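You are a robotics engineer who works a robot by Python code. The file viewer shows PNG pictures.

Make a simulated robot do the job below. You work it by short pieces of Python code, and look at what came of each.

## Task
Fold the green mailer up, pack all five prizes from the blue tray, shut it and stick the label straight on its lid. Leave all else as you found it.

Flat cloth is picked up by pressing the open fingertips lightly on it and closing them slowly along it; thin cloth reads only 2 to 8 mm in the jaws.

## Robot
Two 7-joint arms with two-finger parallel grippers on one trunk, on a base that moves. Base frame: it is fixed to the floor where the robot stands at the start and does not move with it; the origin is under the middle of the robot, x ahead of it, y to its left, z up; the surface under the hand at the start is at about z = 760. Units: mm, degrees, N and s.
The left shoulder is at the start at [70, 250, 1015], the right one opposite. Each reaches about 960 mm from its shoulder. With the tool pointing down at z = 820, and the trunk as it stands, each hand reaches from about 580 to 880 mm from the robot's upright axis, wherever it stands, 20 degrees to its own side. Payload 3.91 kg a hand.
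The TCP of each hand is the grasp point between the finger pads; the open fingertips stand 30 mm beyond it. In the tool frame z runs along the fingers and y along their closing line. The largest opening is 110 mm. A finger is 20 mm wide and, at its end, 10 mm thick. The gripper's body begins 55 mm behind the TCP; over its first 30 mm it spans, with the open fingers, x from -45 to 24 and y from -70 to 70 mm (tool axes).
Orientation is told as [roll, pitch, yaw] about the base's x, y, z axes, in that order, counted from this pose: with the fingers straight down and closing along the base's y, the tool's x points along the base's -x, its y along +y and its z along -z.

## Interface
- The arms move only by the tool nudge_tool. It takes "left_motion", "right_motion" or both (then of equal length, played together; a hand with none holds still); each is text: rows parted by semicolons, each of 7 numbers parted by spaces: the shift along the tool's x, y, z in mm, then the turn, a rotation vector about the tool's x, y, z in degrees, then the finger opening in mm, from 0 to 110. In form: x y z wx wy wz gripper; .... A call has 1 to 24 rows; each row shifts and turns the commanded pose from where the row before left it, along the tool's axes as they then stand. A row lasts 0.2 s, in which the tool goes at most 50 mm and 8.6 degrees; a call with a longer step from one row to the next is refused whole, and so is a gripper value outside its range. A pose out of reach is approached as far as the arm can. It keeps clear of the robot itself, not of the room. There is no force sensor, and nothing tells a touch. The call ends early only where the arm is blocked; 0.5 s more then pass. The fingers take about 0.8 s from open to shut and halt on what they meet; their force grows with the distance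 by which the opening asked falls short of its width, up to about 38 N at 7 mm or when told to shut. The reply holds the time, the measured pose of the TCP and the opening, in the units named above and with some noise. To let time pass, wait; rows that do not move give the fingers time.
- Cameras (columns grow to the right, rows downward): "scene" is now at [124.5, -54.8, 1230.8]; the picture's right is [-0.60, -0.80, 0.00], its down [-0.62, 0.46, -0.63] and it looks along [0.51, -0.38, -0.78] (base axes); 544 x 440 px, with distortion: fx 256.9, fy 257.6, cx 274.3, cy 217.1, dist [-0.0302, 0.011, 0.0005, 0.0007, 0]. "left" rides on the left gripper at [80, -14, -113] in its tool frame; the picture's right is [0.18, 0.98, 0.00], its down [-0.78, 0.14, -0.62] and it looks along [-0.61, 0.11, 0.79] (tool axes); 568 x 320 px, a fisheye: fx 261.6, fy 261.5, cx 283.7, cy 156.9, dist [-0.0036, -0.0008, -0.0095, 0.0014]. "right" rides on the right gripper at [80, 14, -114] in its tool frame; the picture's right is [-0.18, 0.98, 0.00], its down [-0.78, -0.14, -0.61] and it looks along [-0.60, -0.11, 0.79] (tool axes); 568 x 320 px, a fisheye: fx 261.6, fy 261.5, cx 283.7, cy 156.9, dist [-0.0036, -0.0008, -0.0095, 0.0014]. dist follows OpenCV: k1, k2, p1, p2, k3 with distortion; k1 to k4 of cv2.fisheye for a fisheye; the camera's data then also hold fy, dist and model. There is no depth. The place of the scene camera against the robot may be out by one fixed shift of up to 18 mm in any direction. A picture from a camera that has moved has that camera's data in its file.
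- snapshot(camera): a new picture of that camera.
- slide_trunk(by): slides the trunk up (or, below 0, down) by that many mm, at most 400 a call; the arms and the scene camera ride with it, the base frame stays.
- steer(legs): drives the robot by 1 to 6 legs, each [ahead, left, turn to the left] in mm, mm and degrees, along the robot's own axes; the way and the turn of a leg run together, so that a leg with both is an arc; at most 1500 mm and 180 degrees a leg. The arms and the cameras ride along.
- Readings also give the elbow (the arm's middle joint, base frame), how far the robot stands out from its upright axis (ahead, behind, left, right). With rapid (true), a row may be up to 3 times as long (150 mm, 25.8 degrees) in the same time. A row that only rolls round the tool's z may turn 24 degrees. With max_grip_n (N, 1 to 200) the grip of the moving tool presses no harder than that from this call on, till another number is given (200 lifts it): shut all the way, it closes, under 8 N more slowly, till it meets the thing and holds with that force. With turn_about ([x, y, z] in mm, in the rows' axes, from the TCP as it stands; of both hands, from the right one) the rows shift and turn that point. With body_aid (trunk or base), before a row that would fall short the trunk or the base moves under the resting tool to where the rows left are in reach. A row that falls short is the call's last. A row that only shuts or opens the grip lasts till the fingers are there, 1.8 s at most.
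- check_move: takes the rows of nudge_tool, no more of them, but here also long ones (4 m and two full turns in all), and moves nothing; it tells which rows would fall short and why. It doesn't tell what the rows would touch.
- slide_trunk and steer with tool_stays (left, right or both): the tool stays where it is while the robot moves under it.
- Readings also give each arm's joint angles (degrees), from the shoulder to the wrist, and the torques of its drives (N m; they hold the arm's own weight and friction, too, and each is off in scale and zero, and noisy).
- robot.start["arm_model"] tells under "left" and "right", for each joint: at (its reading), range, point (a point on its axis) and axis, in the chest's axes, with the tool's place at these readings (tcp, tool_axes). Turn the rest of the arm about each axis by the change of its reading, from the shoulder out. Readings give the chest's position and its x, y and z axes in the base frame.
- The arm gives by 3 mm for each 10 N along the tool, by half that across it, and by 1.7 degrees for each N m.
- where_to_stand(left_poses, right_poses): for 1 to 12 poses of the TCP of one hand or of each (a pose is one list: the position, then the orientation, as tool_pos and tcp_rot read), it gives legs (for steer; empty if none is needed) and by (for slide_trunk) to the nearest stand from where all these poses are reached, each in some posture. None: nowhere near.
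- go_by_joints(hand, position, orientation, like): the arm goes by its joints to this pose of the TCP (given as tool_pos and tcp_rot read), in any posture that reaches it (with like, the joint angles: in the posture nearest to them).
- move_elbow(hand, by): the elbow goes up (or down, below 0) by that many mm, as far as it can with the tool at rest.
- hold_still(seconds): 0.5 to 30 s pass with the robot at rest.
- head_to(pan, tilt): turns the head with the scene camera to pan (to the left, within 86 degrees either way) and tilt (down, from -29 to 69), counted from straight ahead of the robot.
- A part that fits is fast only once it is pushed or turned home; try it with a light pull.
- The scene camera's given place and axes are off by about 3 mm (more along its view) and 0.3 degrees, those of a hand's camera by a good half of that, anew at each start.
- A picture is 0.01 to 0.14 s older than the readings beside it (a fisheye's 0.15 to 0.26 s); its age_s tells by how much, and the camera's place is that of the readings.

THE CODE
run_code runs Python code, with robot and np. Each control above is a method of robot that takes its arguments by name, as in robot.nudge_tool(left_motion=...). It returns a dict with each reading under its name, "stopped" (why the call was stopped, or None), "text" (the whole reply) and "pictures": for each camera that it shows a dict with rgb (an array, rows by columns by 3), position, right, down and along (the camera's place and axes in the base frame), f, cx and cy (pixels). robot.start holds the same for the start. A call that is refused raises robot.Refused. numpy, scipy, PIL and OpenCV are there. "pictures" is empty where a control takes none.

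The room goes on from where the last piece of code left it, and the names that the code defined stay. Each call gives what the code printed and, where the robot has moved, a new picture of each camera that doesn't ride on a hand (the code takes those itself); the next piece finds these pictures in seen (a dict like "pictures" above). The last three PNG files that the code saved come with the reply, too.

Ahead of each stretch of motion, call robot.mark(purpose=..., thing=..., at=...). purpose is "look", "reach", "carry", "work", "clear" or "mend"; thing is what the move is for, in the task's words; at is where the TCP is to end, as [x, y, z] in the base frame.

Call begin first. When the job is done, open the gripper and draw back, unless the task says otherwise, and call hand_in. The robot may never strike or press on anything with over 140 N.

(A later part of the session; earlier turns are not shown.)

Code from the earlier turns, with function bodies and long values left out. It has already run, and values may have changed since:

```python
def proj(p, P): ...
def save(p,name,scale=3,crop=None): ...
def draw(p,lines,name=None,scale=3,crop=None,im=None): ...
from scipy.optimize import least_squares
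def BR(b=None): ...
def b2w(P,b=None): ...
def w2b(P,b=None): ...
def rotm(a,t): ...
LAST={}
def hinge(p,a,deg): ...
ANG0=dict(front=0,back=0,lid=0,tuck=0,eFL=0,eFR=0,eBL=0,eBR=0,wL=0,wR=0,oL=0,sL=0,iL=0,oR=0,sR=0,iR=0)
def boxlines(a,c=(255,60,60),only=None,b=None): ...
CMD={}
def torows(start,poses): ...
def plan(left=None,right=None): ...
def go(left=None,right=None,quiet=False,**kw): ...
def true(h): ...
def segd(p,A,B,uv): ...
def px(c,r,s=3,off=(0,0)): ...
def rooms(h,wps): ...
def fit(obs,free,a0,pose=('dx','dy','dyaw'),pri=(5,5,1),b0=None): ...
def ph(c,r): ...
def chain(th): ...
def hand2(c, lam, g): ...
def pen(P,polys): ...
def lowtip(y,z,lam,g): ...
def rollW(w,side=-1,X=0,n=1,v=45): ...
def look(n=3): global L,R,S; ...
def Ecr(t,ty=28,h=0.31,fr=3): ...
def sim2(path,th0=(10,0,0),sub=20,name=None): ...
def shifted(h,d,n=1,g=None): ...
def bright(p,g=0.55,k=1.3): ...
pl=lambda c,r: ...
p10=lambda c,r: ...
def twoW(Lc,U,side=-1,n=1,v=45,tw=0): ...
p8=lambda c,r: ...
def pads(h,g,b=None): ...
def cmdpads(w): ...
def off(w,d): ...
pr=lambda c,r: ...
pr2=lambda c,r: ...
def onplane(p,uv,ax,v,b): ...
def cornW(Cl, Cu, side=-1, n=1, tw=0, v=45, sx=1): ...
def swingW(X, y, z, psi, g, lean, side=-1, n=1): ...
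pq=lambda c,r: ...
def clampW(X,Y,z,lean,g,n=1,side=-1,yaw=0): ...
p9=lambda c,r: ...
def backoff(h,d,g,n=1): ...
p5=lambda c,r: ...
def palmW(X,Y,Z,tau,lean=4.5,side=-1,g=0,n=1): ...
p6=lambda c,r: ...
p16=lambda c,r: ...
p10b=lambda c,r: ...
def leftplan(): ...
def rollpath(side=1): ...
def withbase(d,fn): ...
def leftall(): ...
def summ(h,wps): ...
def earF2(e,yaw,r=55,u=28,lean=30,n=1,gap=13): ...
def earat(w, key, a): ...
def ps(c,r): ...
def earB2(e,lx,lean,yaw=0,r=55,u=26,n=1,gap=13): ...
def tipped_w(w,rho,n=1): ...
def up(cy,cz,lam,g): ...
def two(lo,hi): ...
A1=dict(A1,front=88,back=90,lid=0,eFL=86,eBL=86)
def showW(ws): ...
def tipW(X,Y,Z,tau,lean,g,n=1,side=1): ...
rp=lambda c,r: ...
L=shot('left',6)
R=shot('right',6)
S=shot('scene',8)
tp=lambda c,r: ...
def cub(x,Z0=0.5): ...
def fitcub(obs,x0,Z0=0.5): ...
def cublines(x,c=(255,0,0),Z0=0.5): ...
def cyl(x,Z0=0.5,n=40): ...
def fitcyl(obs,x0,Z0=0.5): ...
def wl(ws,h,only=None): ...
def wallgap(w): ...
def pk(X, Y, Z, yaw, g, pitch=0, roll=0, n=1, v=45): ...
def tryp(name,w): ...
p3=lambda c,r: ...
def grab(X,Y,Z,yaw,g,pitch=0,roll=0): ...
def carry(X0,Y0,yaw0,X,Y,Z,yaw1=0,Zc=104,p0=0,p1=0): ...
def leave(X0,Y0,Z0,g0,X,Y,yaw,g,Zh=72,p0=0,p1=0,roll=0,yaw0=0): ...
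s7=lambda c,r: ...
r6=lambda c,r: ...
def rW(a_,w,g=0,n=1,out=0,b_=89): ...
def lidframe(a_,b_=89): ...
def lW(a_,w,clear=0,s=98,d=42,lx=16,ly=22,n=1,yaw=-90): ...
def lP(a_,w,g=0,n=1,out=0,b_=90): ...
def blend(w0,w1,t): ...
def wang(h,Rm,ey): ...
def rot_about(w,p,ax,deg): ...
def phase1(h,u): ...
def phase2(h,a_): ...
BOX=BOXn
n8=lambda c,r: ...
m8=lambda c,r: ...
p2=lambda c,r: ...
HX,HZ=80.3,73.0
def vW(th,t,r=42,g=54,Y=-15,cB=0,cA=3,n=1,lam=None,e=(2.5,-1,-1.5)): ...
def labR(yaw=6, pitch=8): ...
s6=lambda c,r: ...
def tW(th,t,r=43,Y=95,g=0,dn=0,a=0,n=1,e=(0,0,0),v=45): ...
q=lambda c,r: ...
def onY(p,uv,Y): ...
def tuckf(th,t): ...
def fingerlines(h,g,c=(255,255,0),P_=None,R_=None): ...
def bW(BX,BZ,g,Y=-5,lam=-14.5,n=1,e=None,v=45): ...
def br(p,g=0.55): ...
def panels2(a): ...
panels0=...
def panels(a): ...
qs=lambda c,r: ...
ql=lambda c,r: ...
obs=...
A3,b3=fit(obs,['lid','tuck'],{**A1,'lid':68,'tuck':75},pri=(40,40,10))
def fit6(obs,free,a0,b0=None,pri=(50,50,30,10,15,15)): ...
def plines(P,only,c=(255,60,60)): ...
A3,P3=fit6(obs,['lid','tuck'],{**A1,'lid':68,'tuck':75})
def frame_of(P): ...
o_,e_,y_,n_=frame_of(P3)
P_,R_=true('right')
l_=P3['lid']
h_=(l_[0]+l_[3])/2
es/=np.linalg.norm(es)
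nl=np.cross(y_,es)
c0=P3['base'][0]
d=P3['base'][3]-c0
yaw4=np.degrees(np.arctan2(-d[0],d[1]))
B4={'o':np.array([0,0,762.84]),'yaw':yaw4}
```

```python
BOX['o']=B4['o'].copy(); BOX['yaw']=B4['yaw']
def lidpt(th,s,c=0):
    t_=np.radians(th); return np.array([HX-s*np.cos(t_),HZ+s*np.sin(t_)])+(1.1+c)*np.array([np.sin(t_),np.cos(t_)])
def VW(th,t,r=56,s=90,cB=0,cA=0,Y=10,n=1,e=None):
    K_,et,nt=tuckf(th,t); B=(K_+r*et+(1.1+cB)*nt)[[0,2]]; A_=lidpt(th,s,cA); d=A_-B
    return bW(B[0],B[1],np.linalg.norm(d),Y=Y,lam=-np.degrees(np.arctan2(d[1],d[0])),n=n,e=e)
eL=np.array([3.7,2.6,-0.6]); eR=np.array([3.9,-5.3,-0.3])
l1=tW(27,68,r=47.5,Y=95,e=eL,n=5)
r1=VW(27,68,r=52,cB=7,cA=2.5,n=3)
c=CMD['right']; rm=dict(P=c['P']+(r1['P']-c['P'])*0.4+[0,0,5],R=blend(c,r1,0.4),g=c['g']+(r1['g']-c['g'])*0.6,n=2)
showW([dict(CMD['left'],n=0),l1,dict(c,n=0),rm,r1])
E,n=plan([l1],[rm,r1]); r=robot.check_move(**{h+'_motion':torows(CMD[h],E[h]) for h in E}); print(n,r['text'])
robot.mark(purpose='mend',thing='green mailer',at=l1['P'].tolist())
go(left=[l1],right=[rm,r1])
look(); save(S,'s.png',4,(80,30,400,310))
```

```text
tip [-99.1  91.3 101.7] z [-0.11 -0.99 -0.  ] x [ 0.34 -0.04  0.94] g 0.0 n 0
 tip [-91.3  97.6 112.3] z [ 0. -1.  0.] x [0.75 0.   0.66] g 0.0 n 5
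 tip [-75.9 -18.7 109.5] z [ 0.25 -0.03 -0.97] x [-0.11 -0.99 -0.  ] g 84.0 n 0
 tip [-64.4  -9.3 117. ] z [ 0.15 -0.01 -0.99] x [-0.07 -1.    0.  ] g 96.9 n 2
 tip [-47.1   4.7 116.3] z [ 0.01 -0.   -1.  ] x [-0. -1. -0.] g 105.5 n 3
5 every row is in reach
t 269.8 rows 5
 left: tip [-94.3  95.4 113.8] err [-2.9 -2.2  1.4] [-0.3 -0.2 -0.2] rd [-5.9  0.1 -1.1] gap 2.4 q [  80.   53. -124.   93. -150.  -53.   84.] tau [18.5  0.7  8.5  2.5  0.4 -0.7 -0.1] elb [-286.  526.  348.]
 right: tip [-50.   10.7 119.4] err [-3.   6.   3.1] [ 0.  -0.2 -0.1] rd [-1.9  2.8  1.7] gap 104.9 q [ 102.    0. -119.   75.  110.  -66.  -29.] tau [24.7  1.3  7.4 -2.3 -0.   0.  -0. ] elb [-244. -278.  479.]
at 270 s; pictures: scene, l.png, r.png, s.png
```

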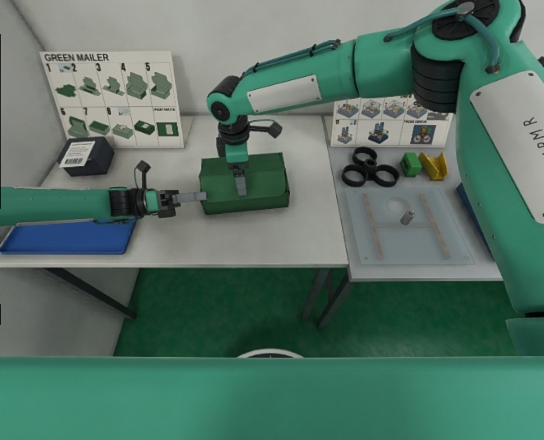

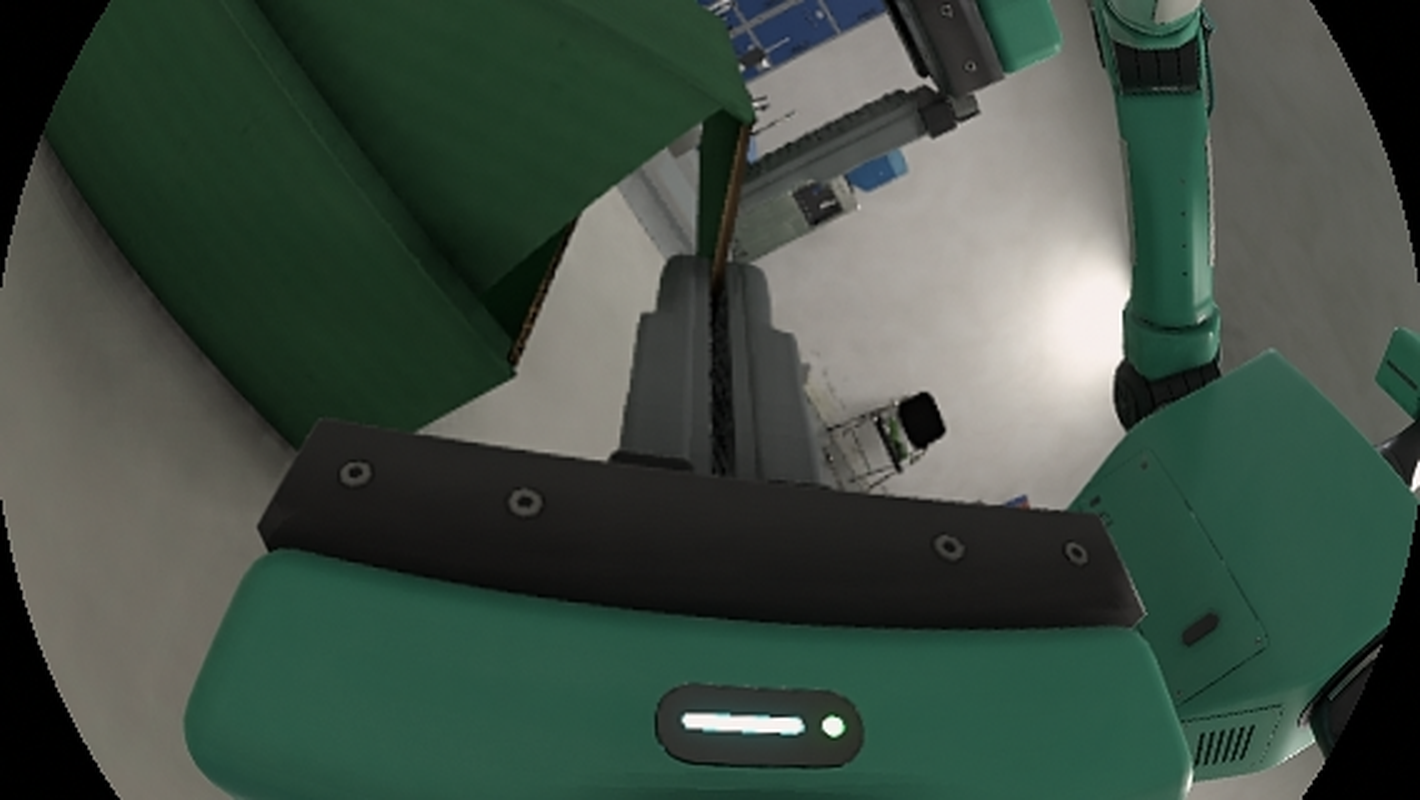

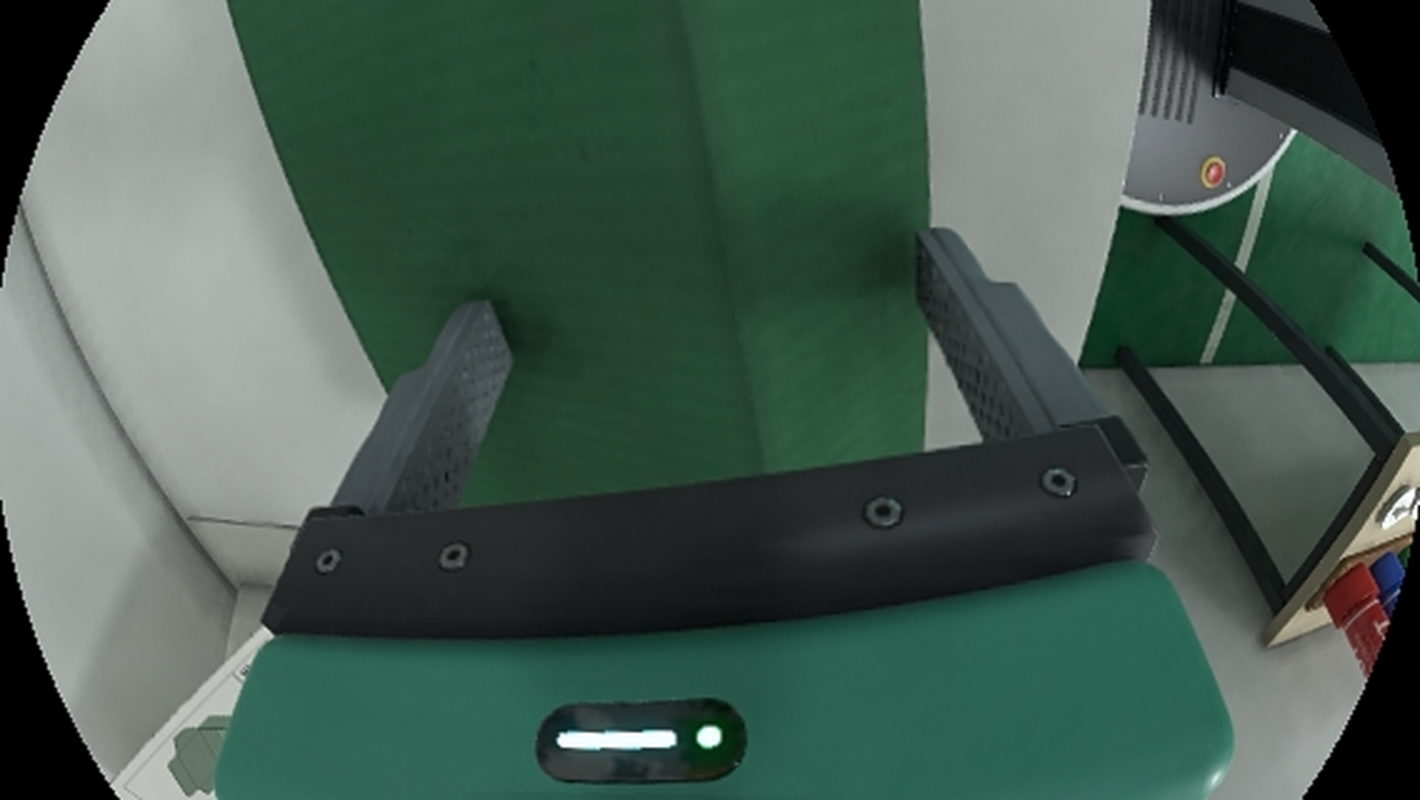

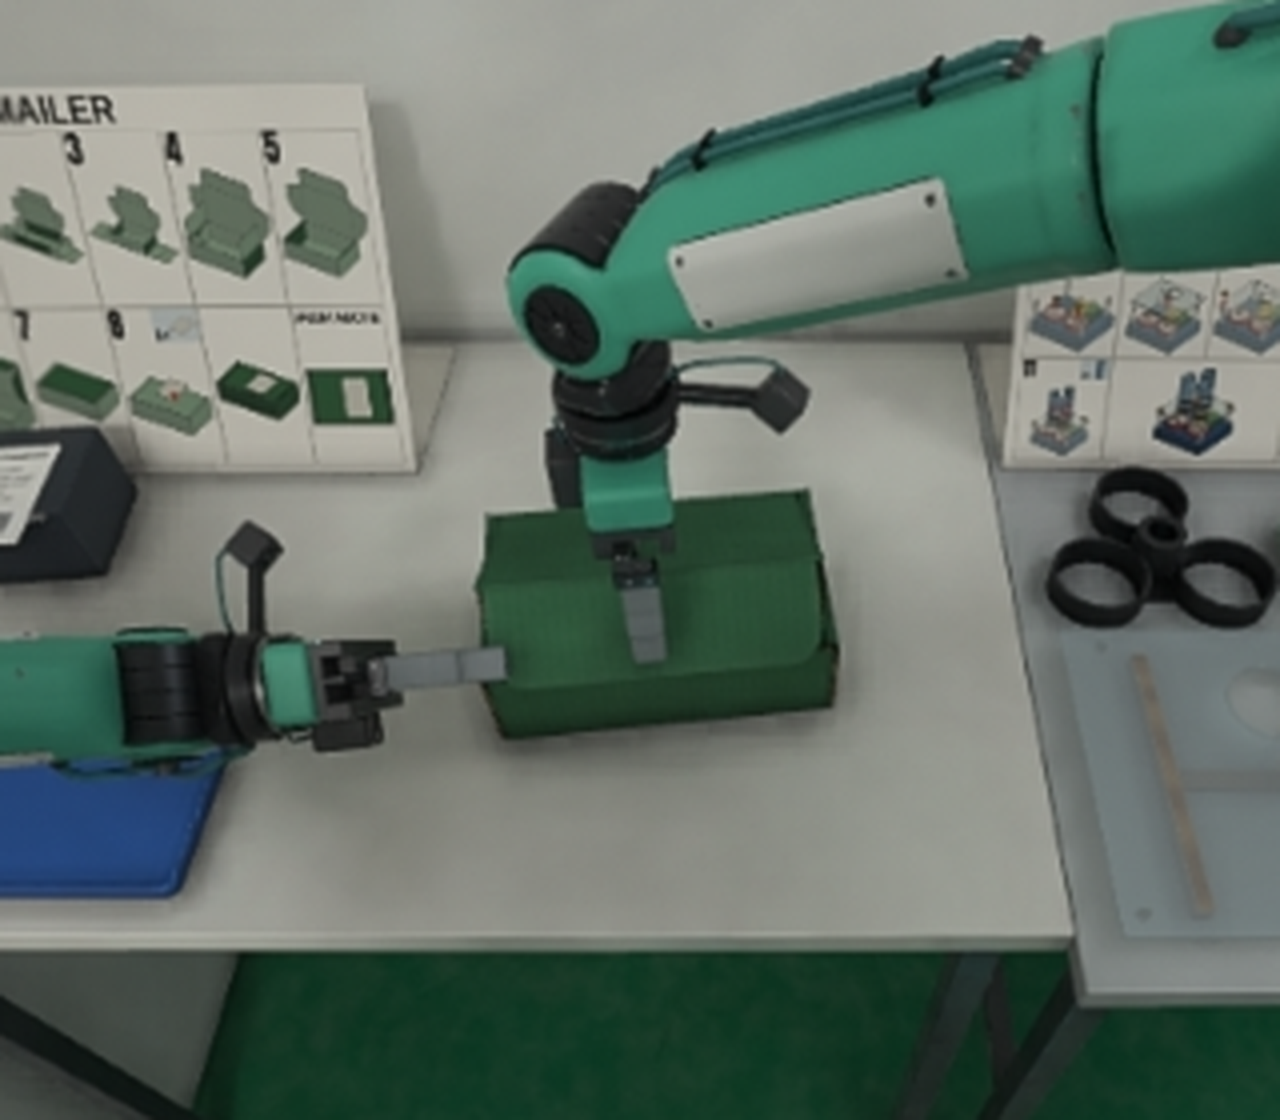

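```python
LT3=L; ST3=S; RT3=R
A4={**A1,'lid':64,'tuck':68}
draw(br(L),boxlines(A4,only=['lid','tuck','wL','front','oL']),'a.png',4,(0,0,380,220))
draw(br(S),boxlines(A4,only=['lid','tuck','front','oL','oR']),'b.png',10,(170,140,310,230))
save(br(S),'c.png',10,(170,140,310,230))
print(pads('left',2.2)); print(pads('right',105))
```

```text
[array([-101.1,   95.4,  106.4]), array([-86. ,  95.4, 119.6]), array([-102.5,   95.4,  108.1]), array([-87.5,  95.4, 121.3])]
[array([  2.5,  20.7, 120. ]), array([  2.5,   0.7, 120. ]), array([-102.5,   20.8,  118.7]), array([-102.5,    0.8,  118.7])]
at 270 s; pictures: a.png, b.png, c.png
```

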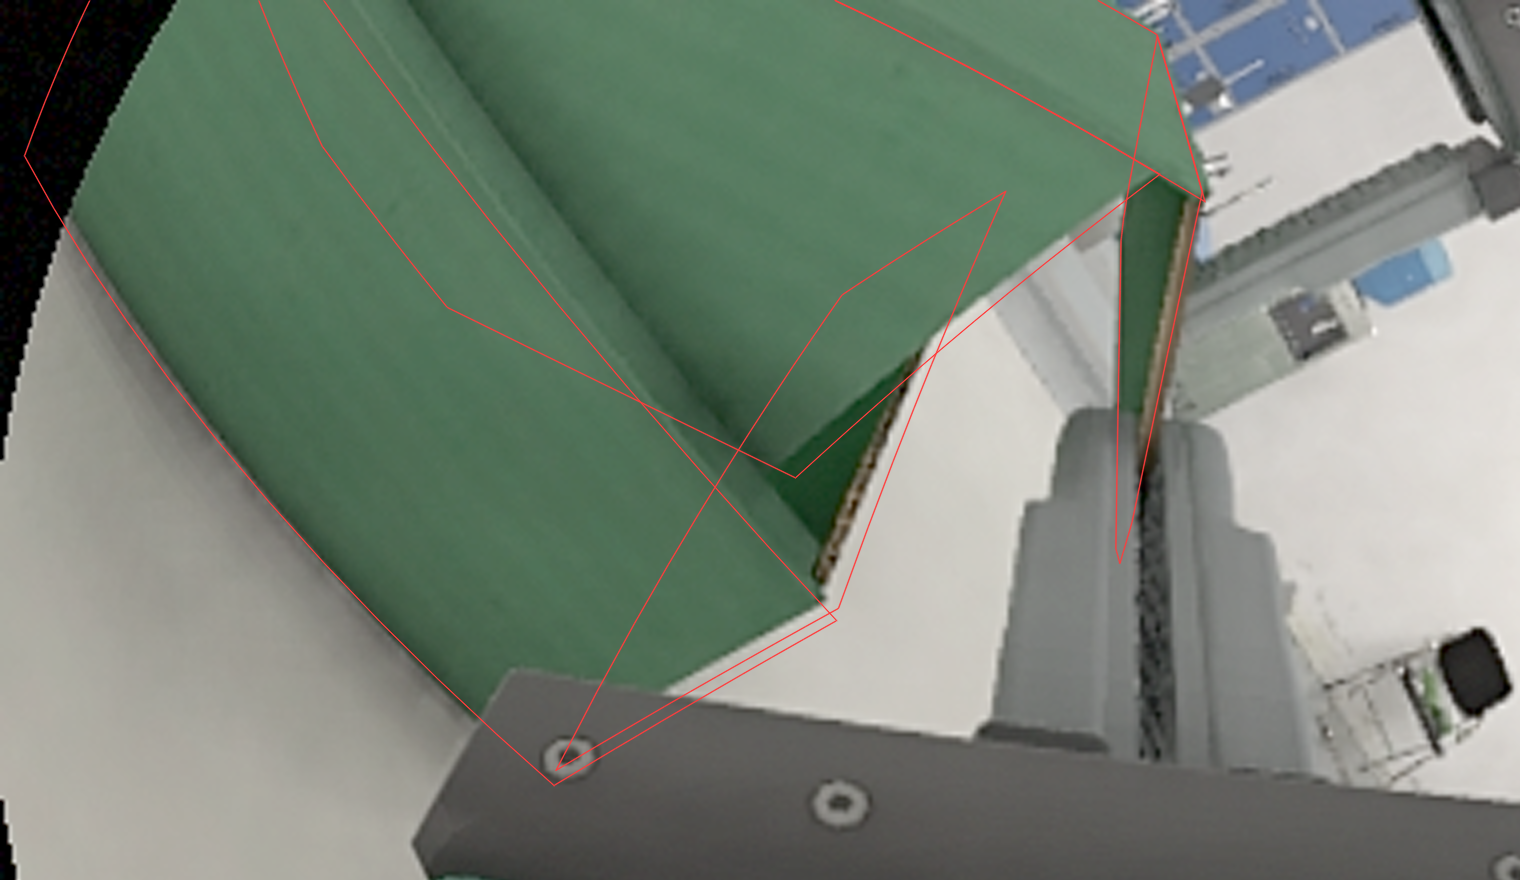

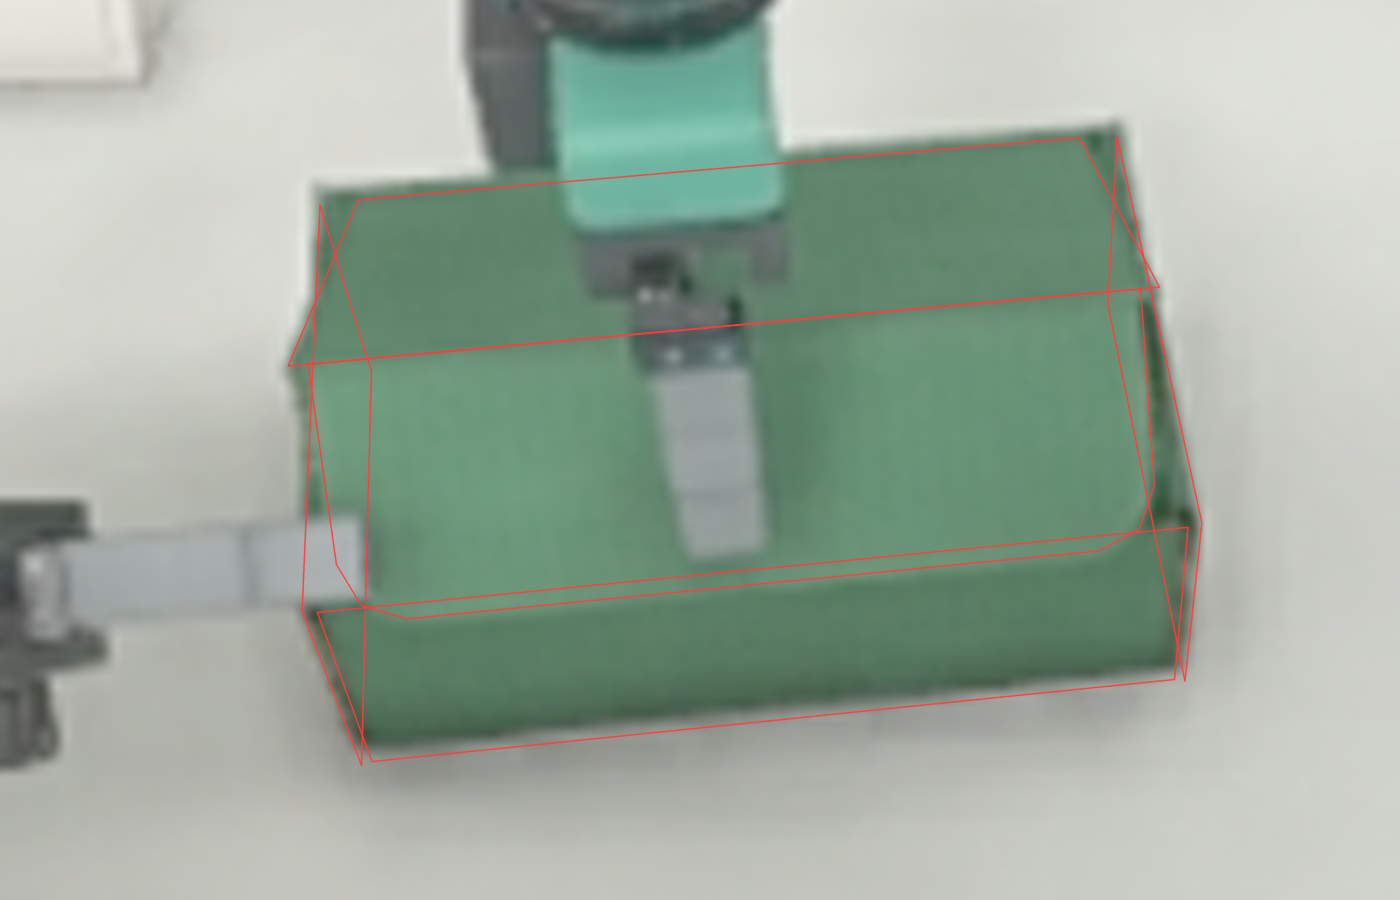

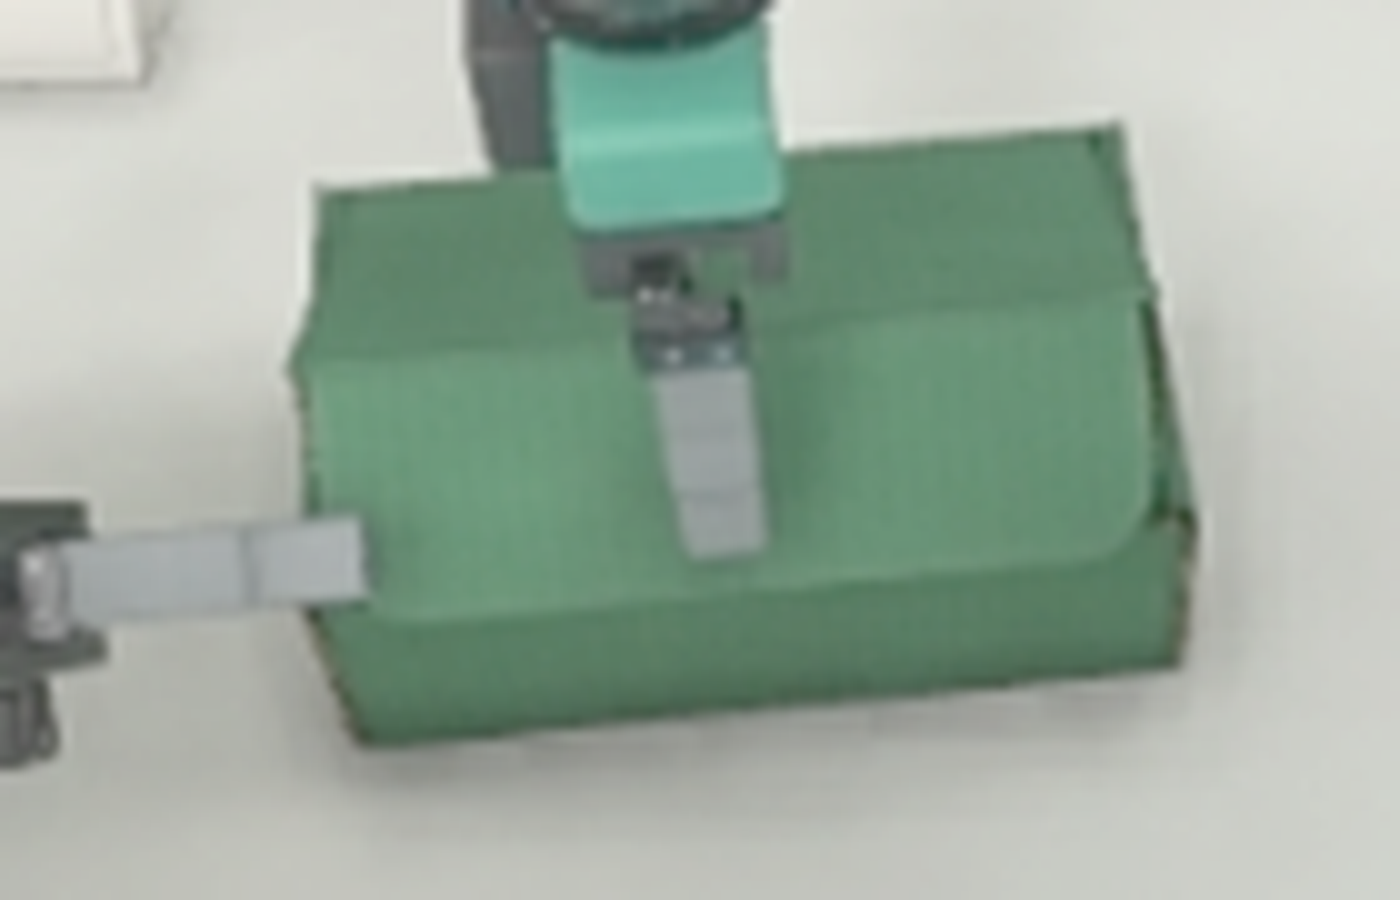

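```python
obs=[(S,'base',3,qs(362,748)),(S,'base',0,qs(1180,664)),(S,'oL',2,qs(315,186)),(S,'oR',2,qs(1122,123)),(S,'oR',3,qs(1198,515)),
     (S,'lid',2,qs(289,368)),(S,'lid',1,qs(1158,292)),(S,'tuck',(3,4),qs(450,620)),(S,'tuck',(3,4),qs(1050,558)),
     (L,'lid',2,ql(1200,198)),(L,'lid',1,ql(1157,38)),(L,'oL',(0,1),ql(470,708)),(L,'oL',(0,1),ql(90,240)),(L,'oL',(2,3),ql(400,62)),(L,'oL',3,ql(823,601)),
     (L,'tuck',(6,7),ql(1152,400)),(L,'front',(1,2),ql(870,462)),(L,'wL',(5,6),ql(780,462)),(L,'oL',(0,3),ql(680,684)),
     (R,'lid',(1,2),ph(700,120)),(R,'lid',(1,2),ph(755,420)),(R,'lid',(0,3),ph(260,100)),(R,'lid',(0,3),ph(370,360)),(R,'tuck',(3,4),ph(925,100)),(R,'tuck',(3,4),ph(927,400))]
A4,P4=fit6(obs,['lid','tuck','front','back'],A4)
for n in['base','lid','tuck','front']: print(n,w2b(P4[n]).round(1).tolist())
def handrel(P4):
    o_,e_,y_,n_=frame_of(P4)
    P_,R_=true('left'); g=LAST['left_finger_gap']
    for x in(-10,10):
        p=P_+R_@[x,0,30]-o_; print('left mid r,Y,n',np.array([p@e_,p@y_,p@n_]).round(1))
    P_,R_=true('right'); g=LAST['right_finger_gap']
    l_=P4['lid']; h_=(l_[0]+l_[3])/2; es=(l_[1]+l_[2])/2-h_; es/=np.linalg.norm(es); nl=np.cross(y_,es)
    p=P_+R_@[0,g/2,30]; p2_=P_+R_@[0,-g/2,30]
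    if w2b(p)[0]>w2b(p2_)[0]: p,p2_=p2_,p
    print('B r,Y,n',np.array([(p-o_)@e_,(p-o_)@y_,(p-o_)@n_]).round(1),w2b(p).round(1),' A s,n',np.array([(p2_-h_)@es,(p2_-h_)@nl]).round(1),w2b(p2_).round(1))
handrel(P4)
```

```text
{'lid': 65.1, 'tuck': 62.8, 'front': 90.3, 'back': 88.9, 'dx': 4.4, 'dy': -0.0, 'dz': 3.1, 'yaw': -0.5, 'pitch': -1.5, 'roll': 0.0} res [-0.3 -0.3  0.   0.3  0.3 -0.2 -0.3 -0.3  0.   0.1 -0.3 -0.2 -0.   0.  -0.5  0.2 -0.9  0.6 -0.2  0.1 -0.4 -0.6 -0.5  0.3  0.4 -2.2  0.   0.7  0.5  0.4 -0.3
 -0.1  0.8 -0.6 -1. ]
base [[-75.6, -122.3, 1.1], [82.3, -123.7, 5.2], [84.5, 122.3, 5.2], [-73.5, 123.6, 1.1]]
lid [[82.0, -112.7, 78.7], [-60.4, -111.5, 143.8], [-58.4, 112.5, 143.8], [83.9, 111.3, 78.7]]
tuck [[-60.3, -106.5, 143.8], [-100.4, -105.1, 112.2], [-109.0, -100.1, 105.4], [-112.4, -89.0, 102.6], [-110.8, 91.0, 102.6], [-107.2, 101.9, 105.4], [-98.5, 106.9, 112.2], [-58.5, 107.5, 143.8]]
front [[-75.6, -119.3, 1.1], [-77.1, -119.3, 73.0], [-75.0, 120.7, 73.1], [-73.5, 120.6, 1.1]]
left mid r,Y,n [56.5 94.5 -1.9]
left mid r,Y,n [36.6 94.7 -0.9]
B r,Y,n [49.4  9.9  7.1] [-102.5   10.8  118.7]  A s,n [90.5  4.1] [  2.4  10.7 120. ]
at 270 s; pictures: none, as the robot has not moved
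```

```python
BOX['o']=b2w([4.2,0,0]); BOX['yaw']-=0.4
eL=np.array([3.2,2.4,-1.0]); eR=np.array([3.0,-6.0,-2.7])
ts=np.linspace(68,98,7)[1:]
lw=[tW(27,t,r=46.6,Y=94.6,e=eL) for t in ts]
rw=[VW(27,t,r=np.interp(t,[68,98],[51,55]),s=91,cB=np.interp(t,[68,90,98],[8,5,1]),cA=np.interp(t,[68,78,98],[1,0,0])) for t in ts]
showW([dict(CMD['left'],n=0)]+lw); showW([dict(CMD['right'],n=0)]+rw)
E,n=plan(lw,rw); r=robot.check_move(**{h+'_motion':torows(CMD[h],E[h]) for h in E}); print(n,r['text'])
robot.mark(purpose='work',thing='tuck flap of the green mailer',at=lw[-1]['P'].tolist())
go(left=lw,right=rw,max_grip_n=200)
look(); save(S,'s.png',4,(80,30,400,310))
```

```text
tip [-96.2  96.9 112.3] z [ 0.01 -1.   -0.  ] x [0.75 0.01 0.66] g 0.0 n 0
 tip [-88.3  97.  109.5] z [-0. -1.  0.] x [ 0.69 -0.    0.72] g 0.0 n 1
 tip [-85.3  97.  106.8] z [-0. -1.  0.] x [0.63 0.   0.78] g 0.0 n 1
 tip [-82.   97.  104.4] z [-0. -1.  0.] x [0.56 0.   0.83] g 0.0 n 1
 tip [-78.5  97.  102.3] z [-0. -1.  0.] x [0.48 0.   0.87] g 0.0 n 1
 tip [-74.9  97.  100.5] z [-0. -1.  0.] x [0.41 0.   0.91] g 0.0 n 1
 tip [-71.1  97.   99. ] z [-0. -1.  0.] x [0.33 0.   0.95] g 0.0 n 1
 tip [-51.3   4.3 116.3] z [ 0.01  0.   -1.  ] x [ 0.01 -1.   -0.  ] g 105.5 n 0
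 tip [-47.6   4.  111.5] z [ 0.03 -0.   -1.  ] x [-0. -1. -0.] g 101.1 n 1
 tip [-46.2   4.  109.1] z [ 0.07  0.   -1.  ] x [-0. -1. -0.] g 98.1 n 1
 tip [-44.5   4.  107. ] z [ 0.12  0.   -0.99] x [-0. -1. -0.] g 95.0 n 1
 tip [-42.5   4.  105. ] z [ 0.16  0.   -0.99] x [-0. -1. -0.] g 91.7 n 1
 tip [-39.9   4.  103.1] z [ 0.22  0.   -0.98] x [-0. -1. -0.] g 87.3 n 1
 tip [-36.7   4.  101.3] z [ 0.28  0.   -0.96] x [-0. -1. -0.] g 81.9 n 1
6 every row is in reach
t 271.6 rows 6
 left: tip [-73.2  95.5  99.7] err [-2.2 -1.5  0.6] [-0.2 -0.4  0.1] rd [-3.5  2.5 -1.6] gap 1.8 q [  75.   52. -117.   86. -155.  -55.   59.] tau [20.6  3.4  9.3  3.8  0.6 -1.4 -0.2] elb [-287.  512.  329.]
 right: tip [-41.2   9.5 102.6] err [-4.3  5.4  1.4] [0.1 0.3 0. ] rd [-3.1  2.5  1.6] gap 82.0 q [ 106.   -1. -126.   84.   95.  -52.  -13.] tau [21.9  2.6  6.  -3.2 -0.2 -0.  -0.1] elb [-252. -278.  503.]
at 272 s; pictures: scene, l.png, r.png, s.png
```

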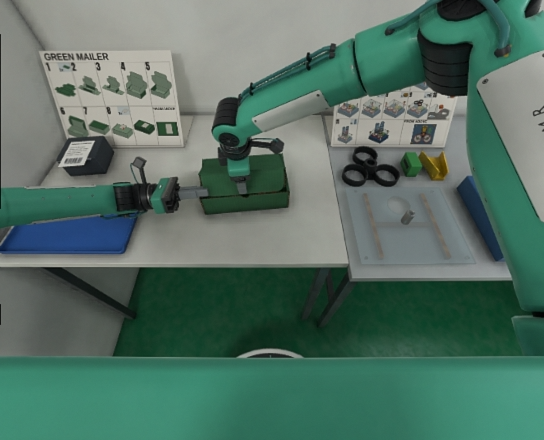

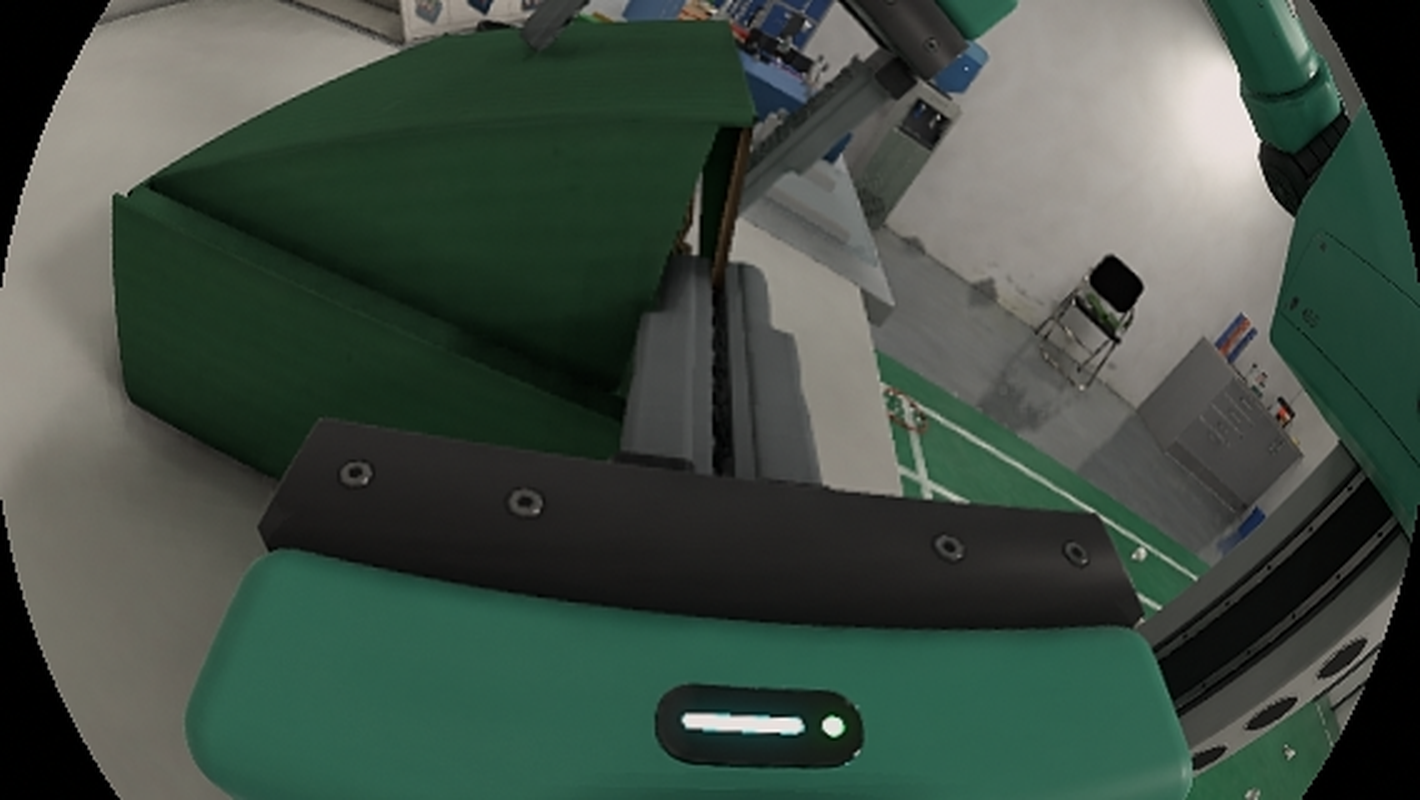

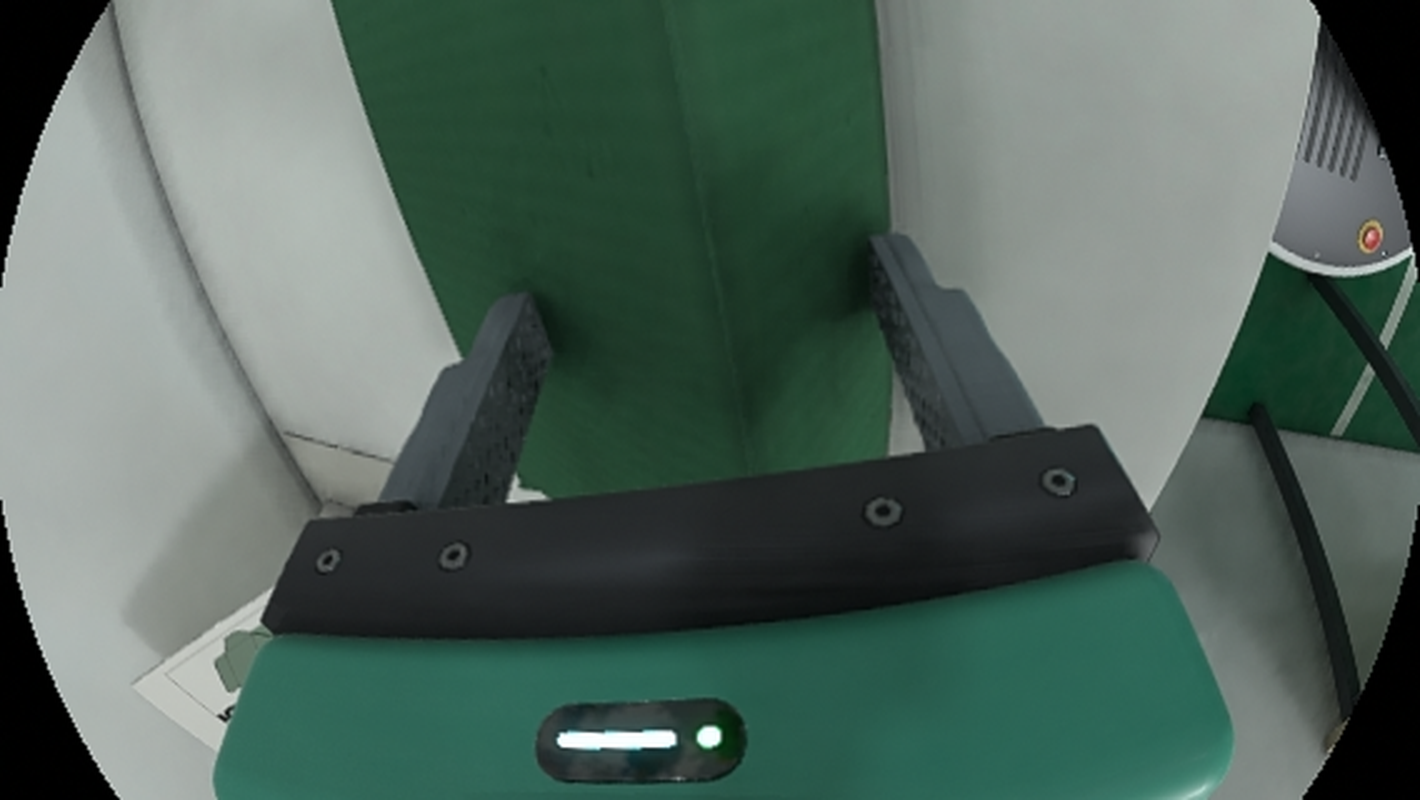

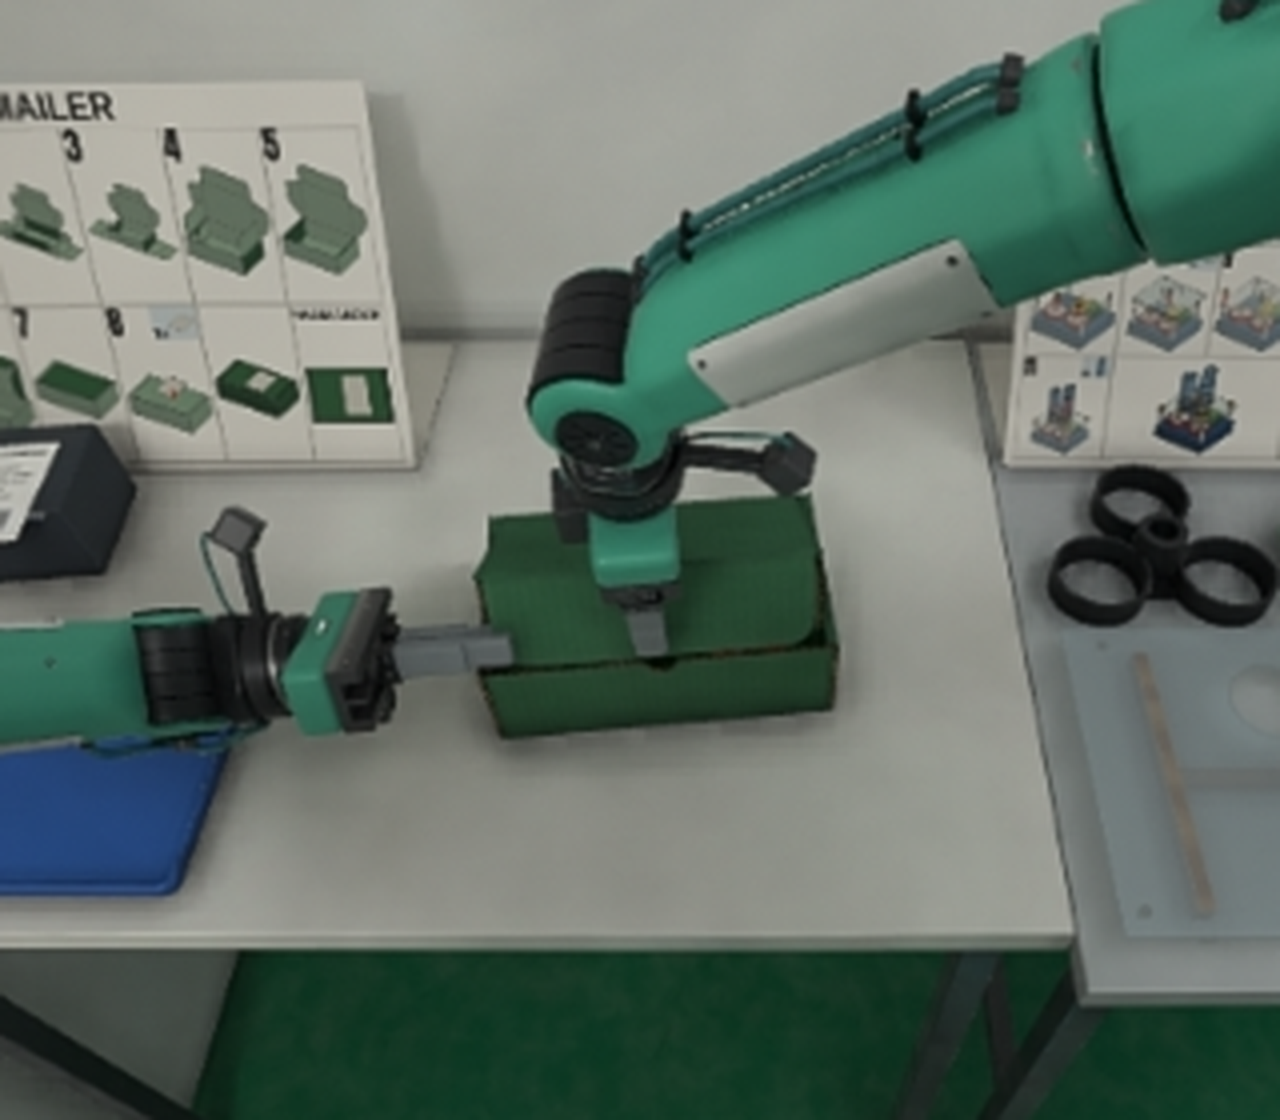

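```python
LT4=L; ST4=S; RT4=R
A5={**A4,'lid':64,'tuck':97}
draw(br(L),boxlines(A5,only=['lid','tuck','wL','front','oL']),'a.png',4,(0,0,380,220))
save(br(S),'b.png',10,(170,140,310,230))
save(br(L),'c.png',9,(200,0,340,150))
```

```text
at 272 s; pictures: a.png, b.png, c.png
```

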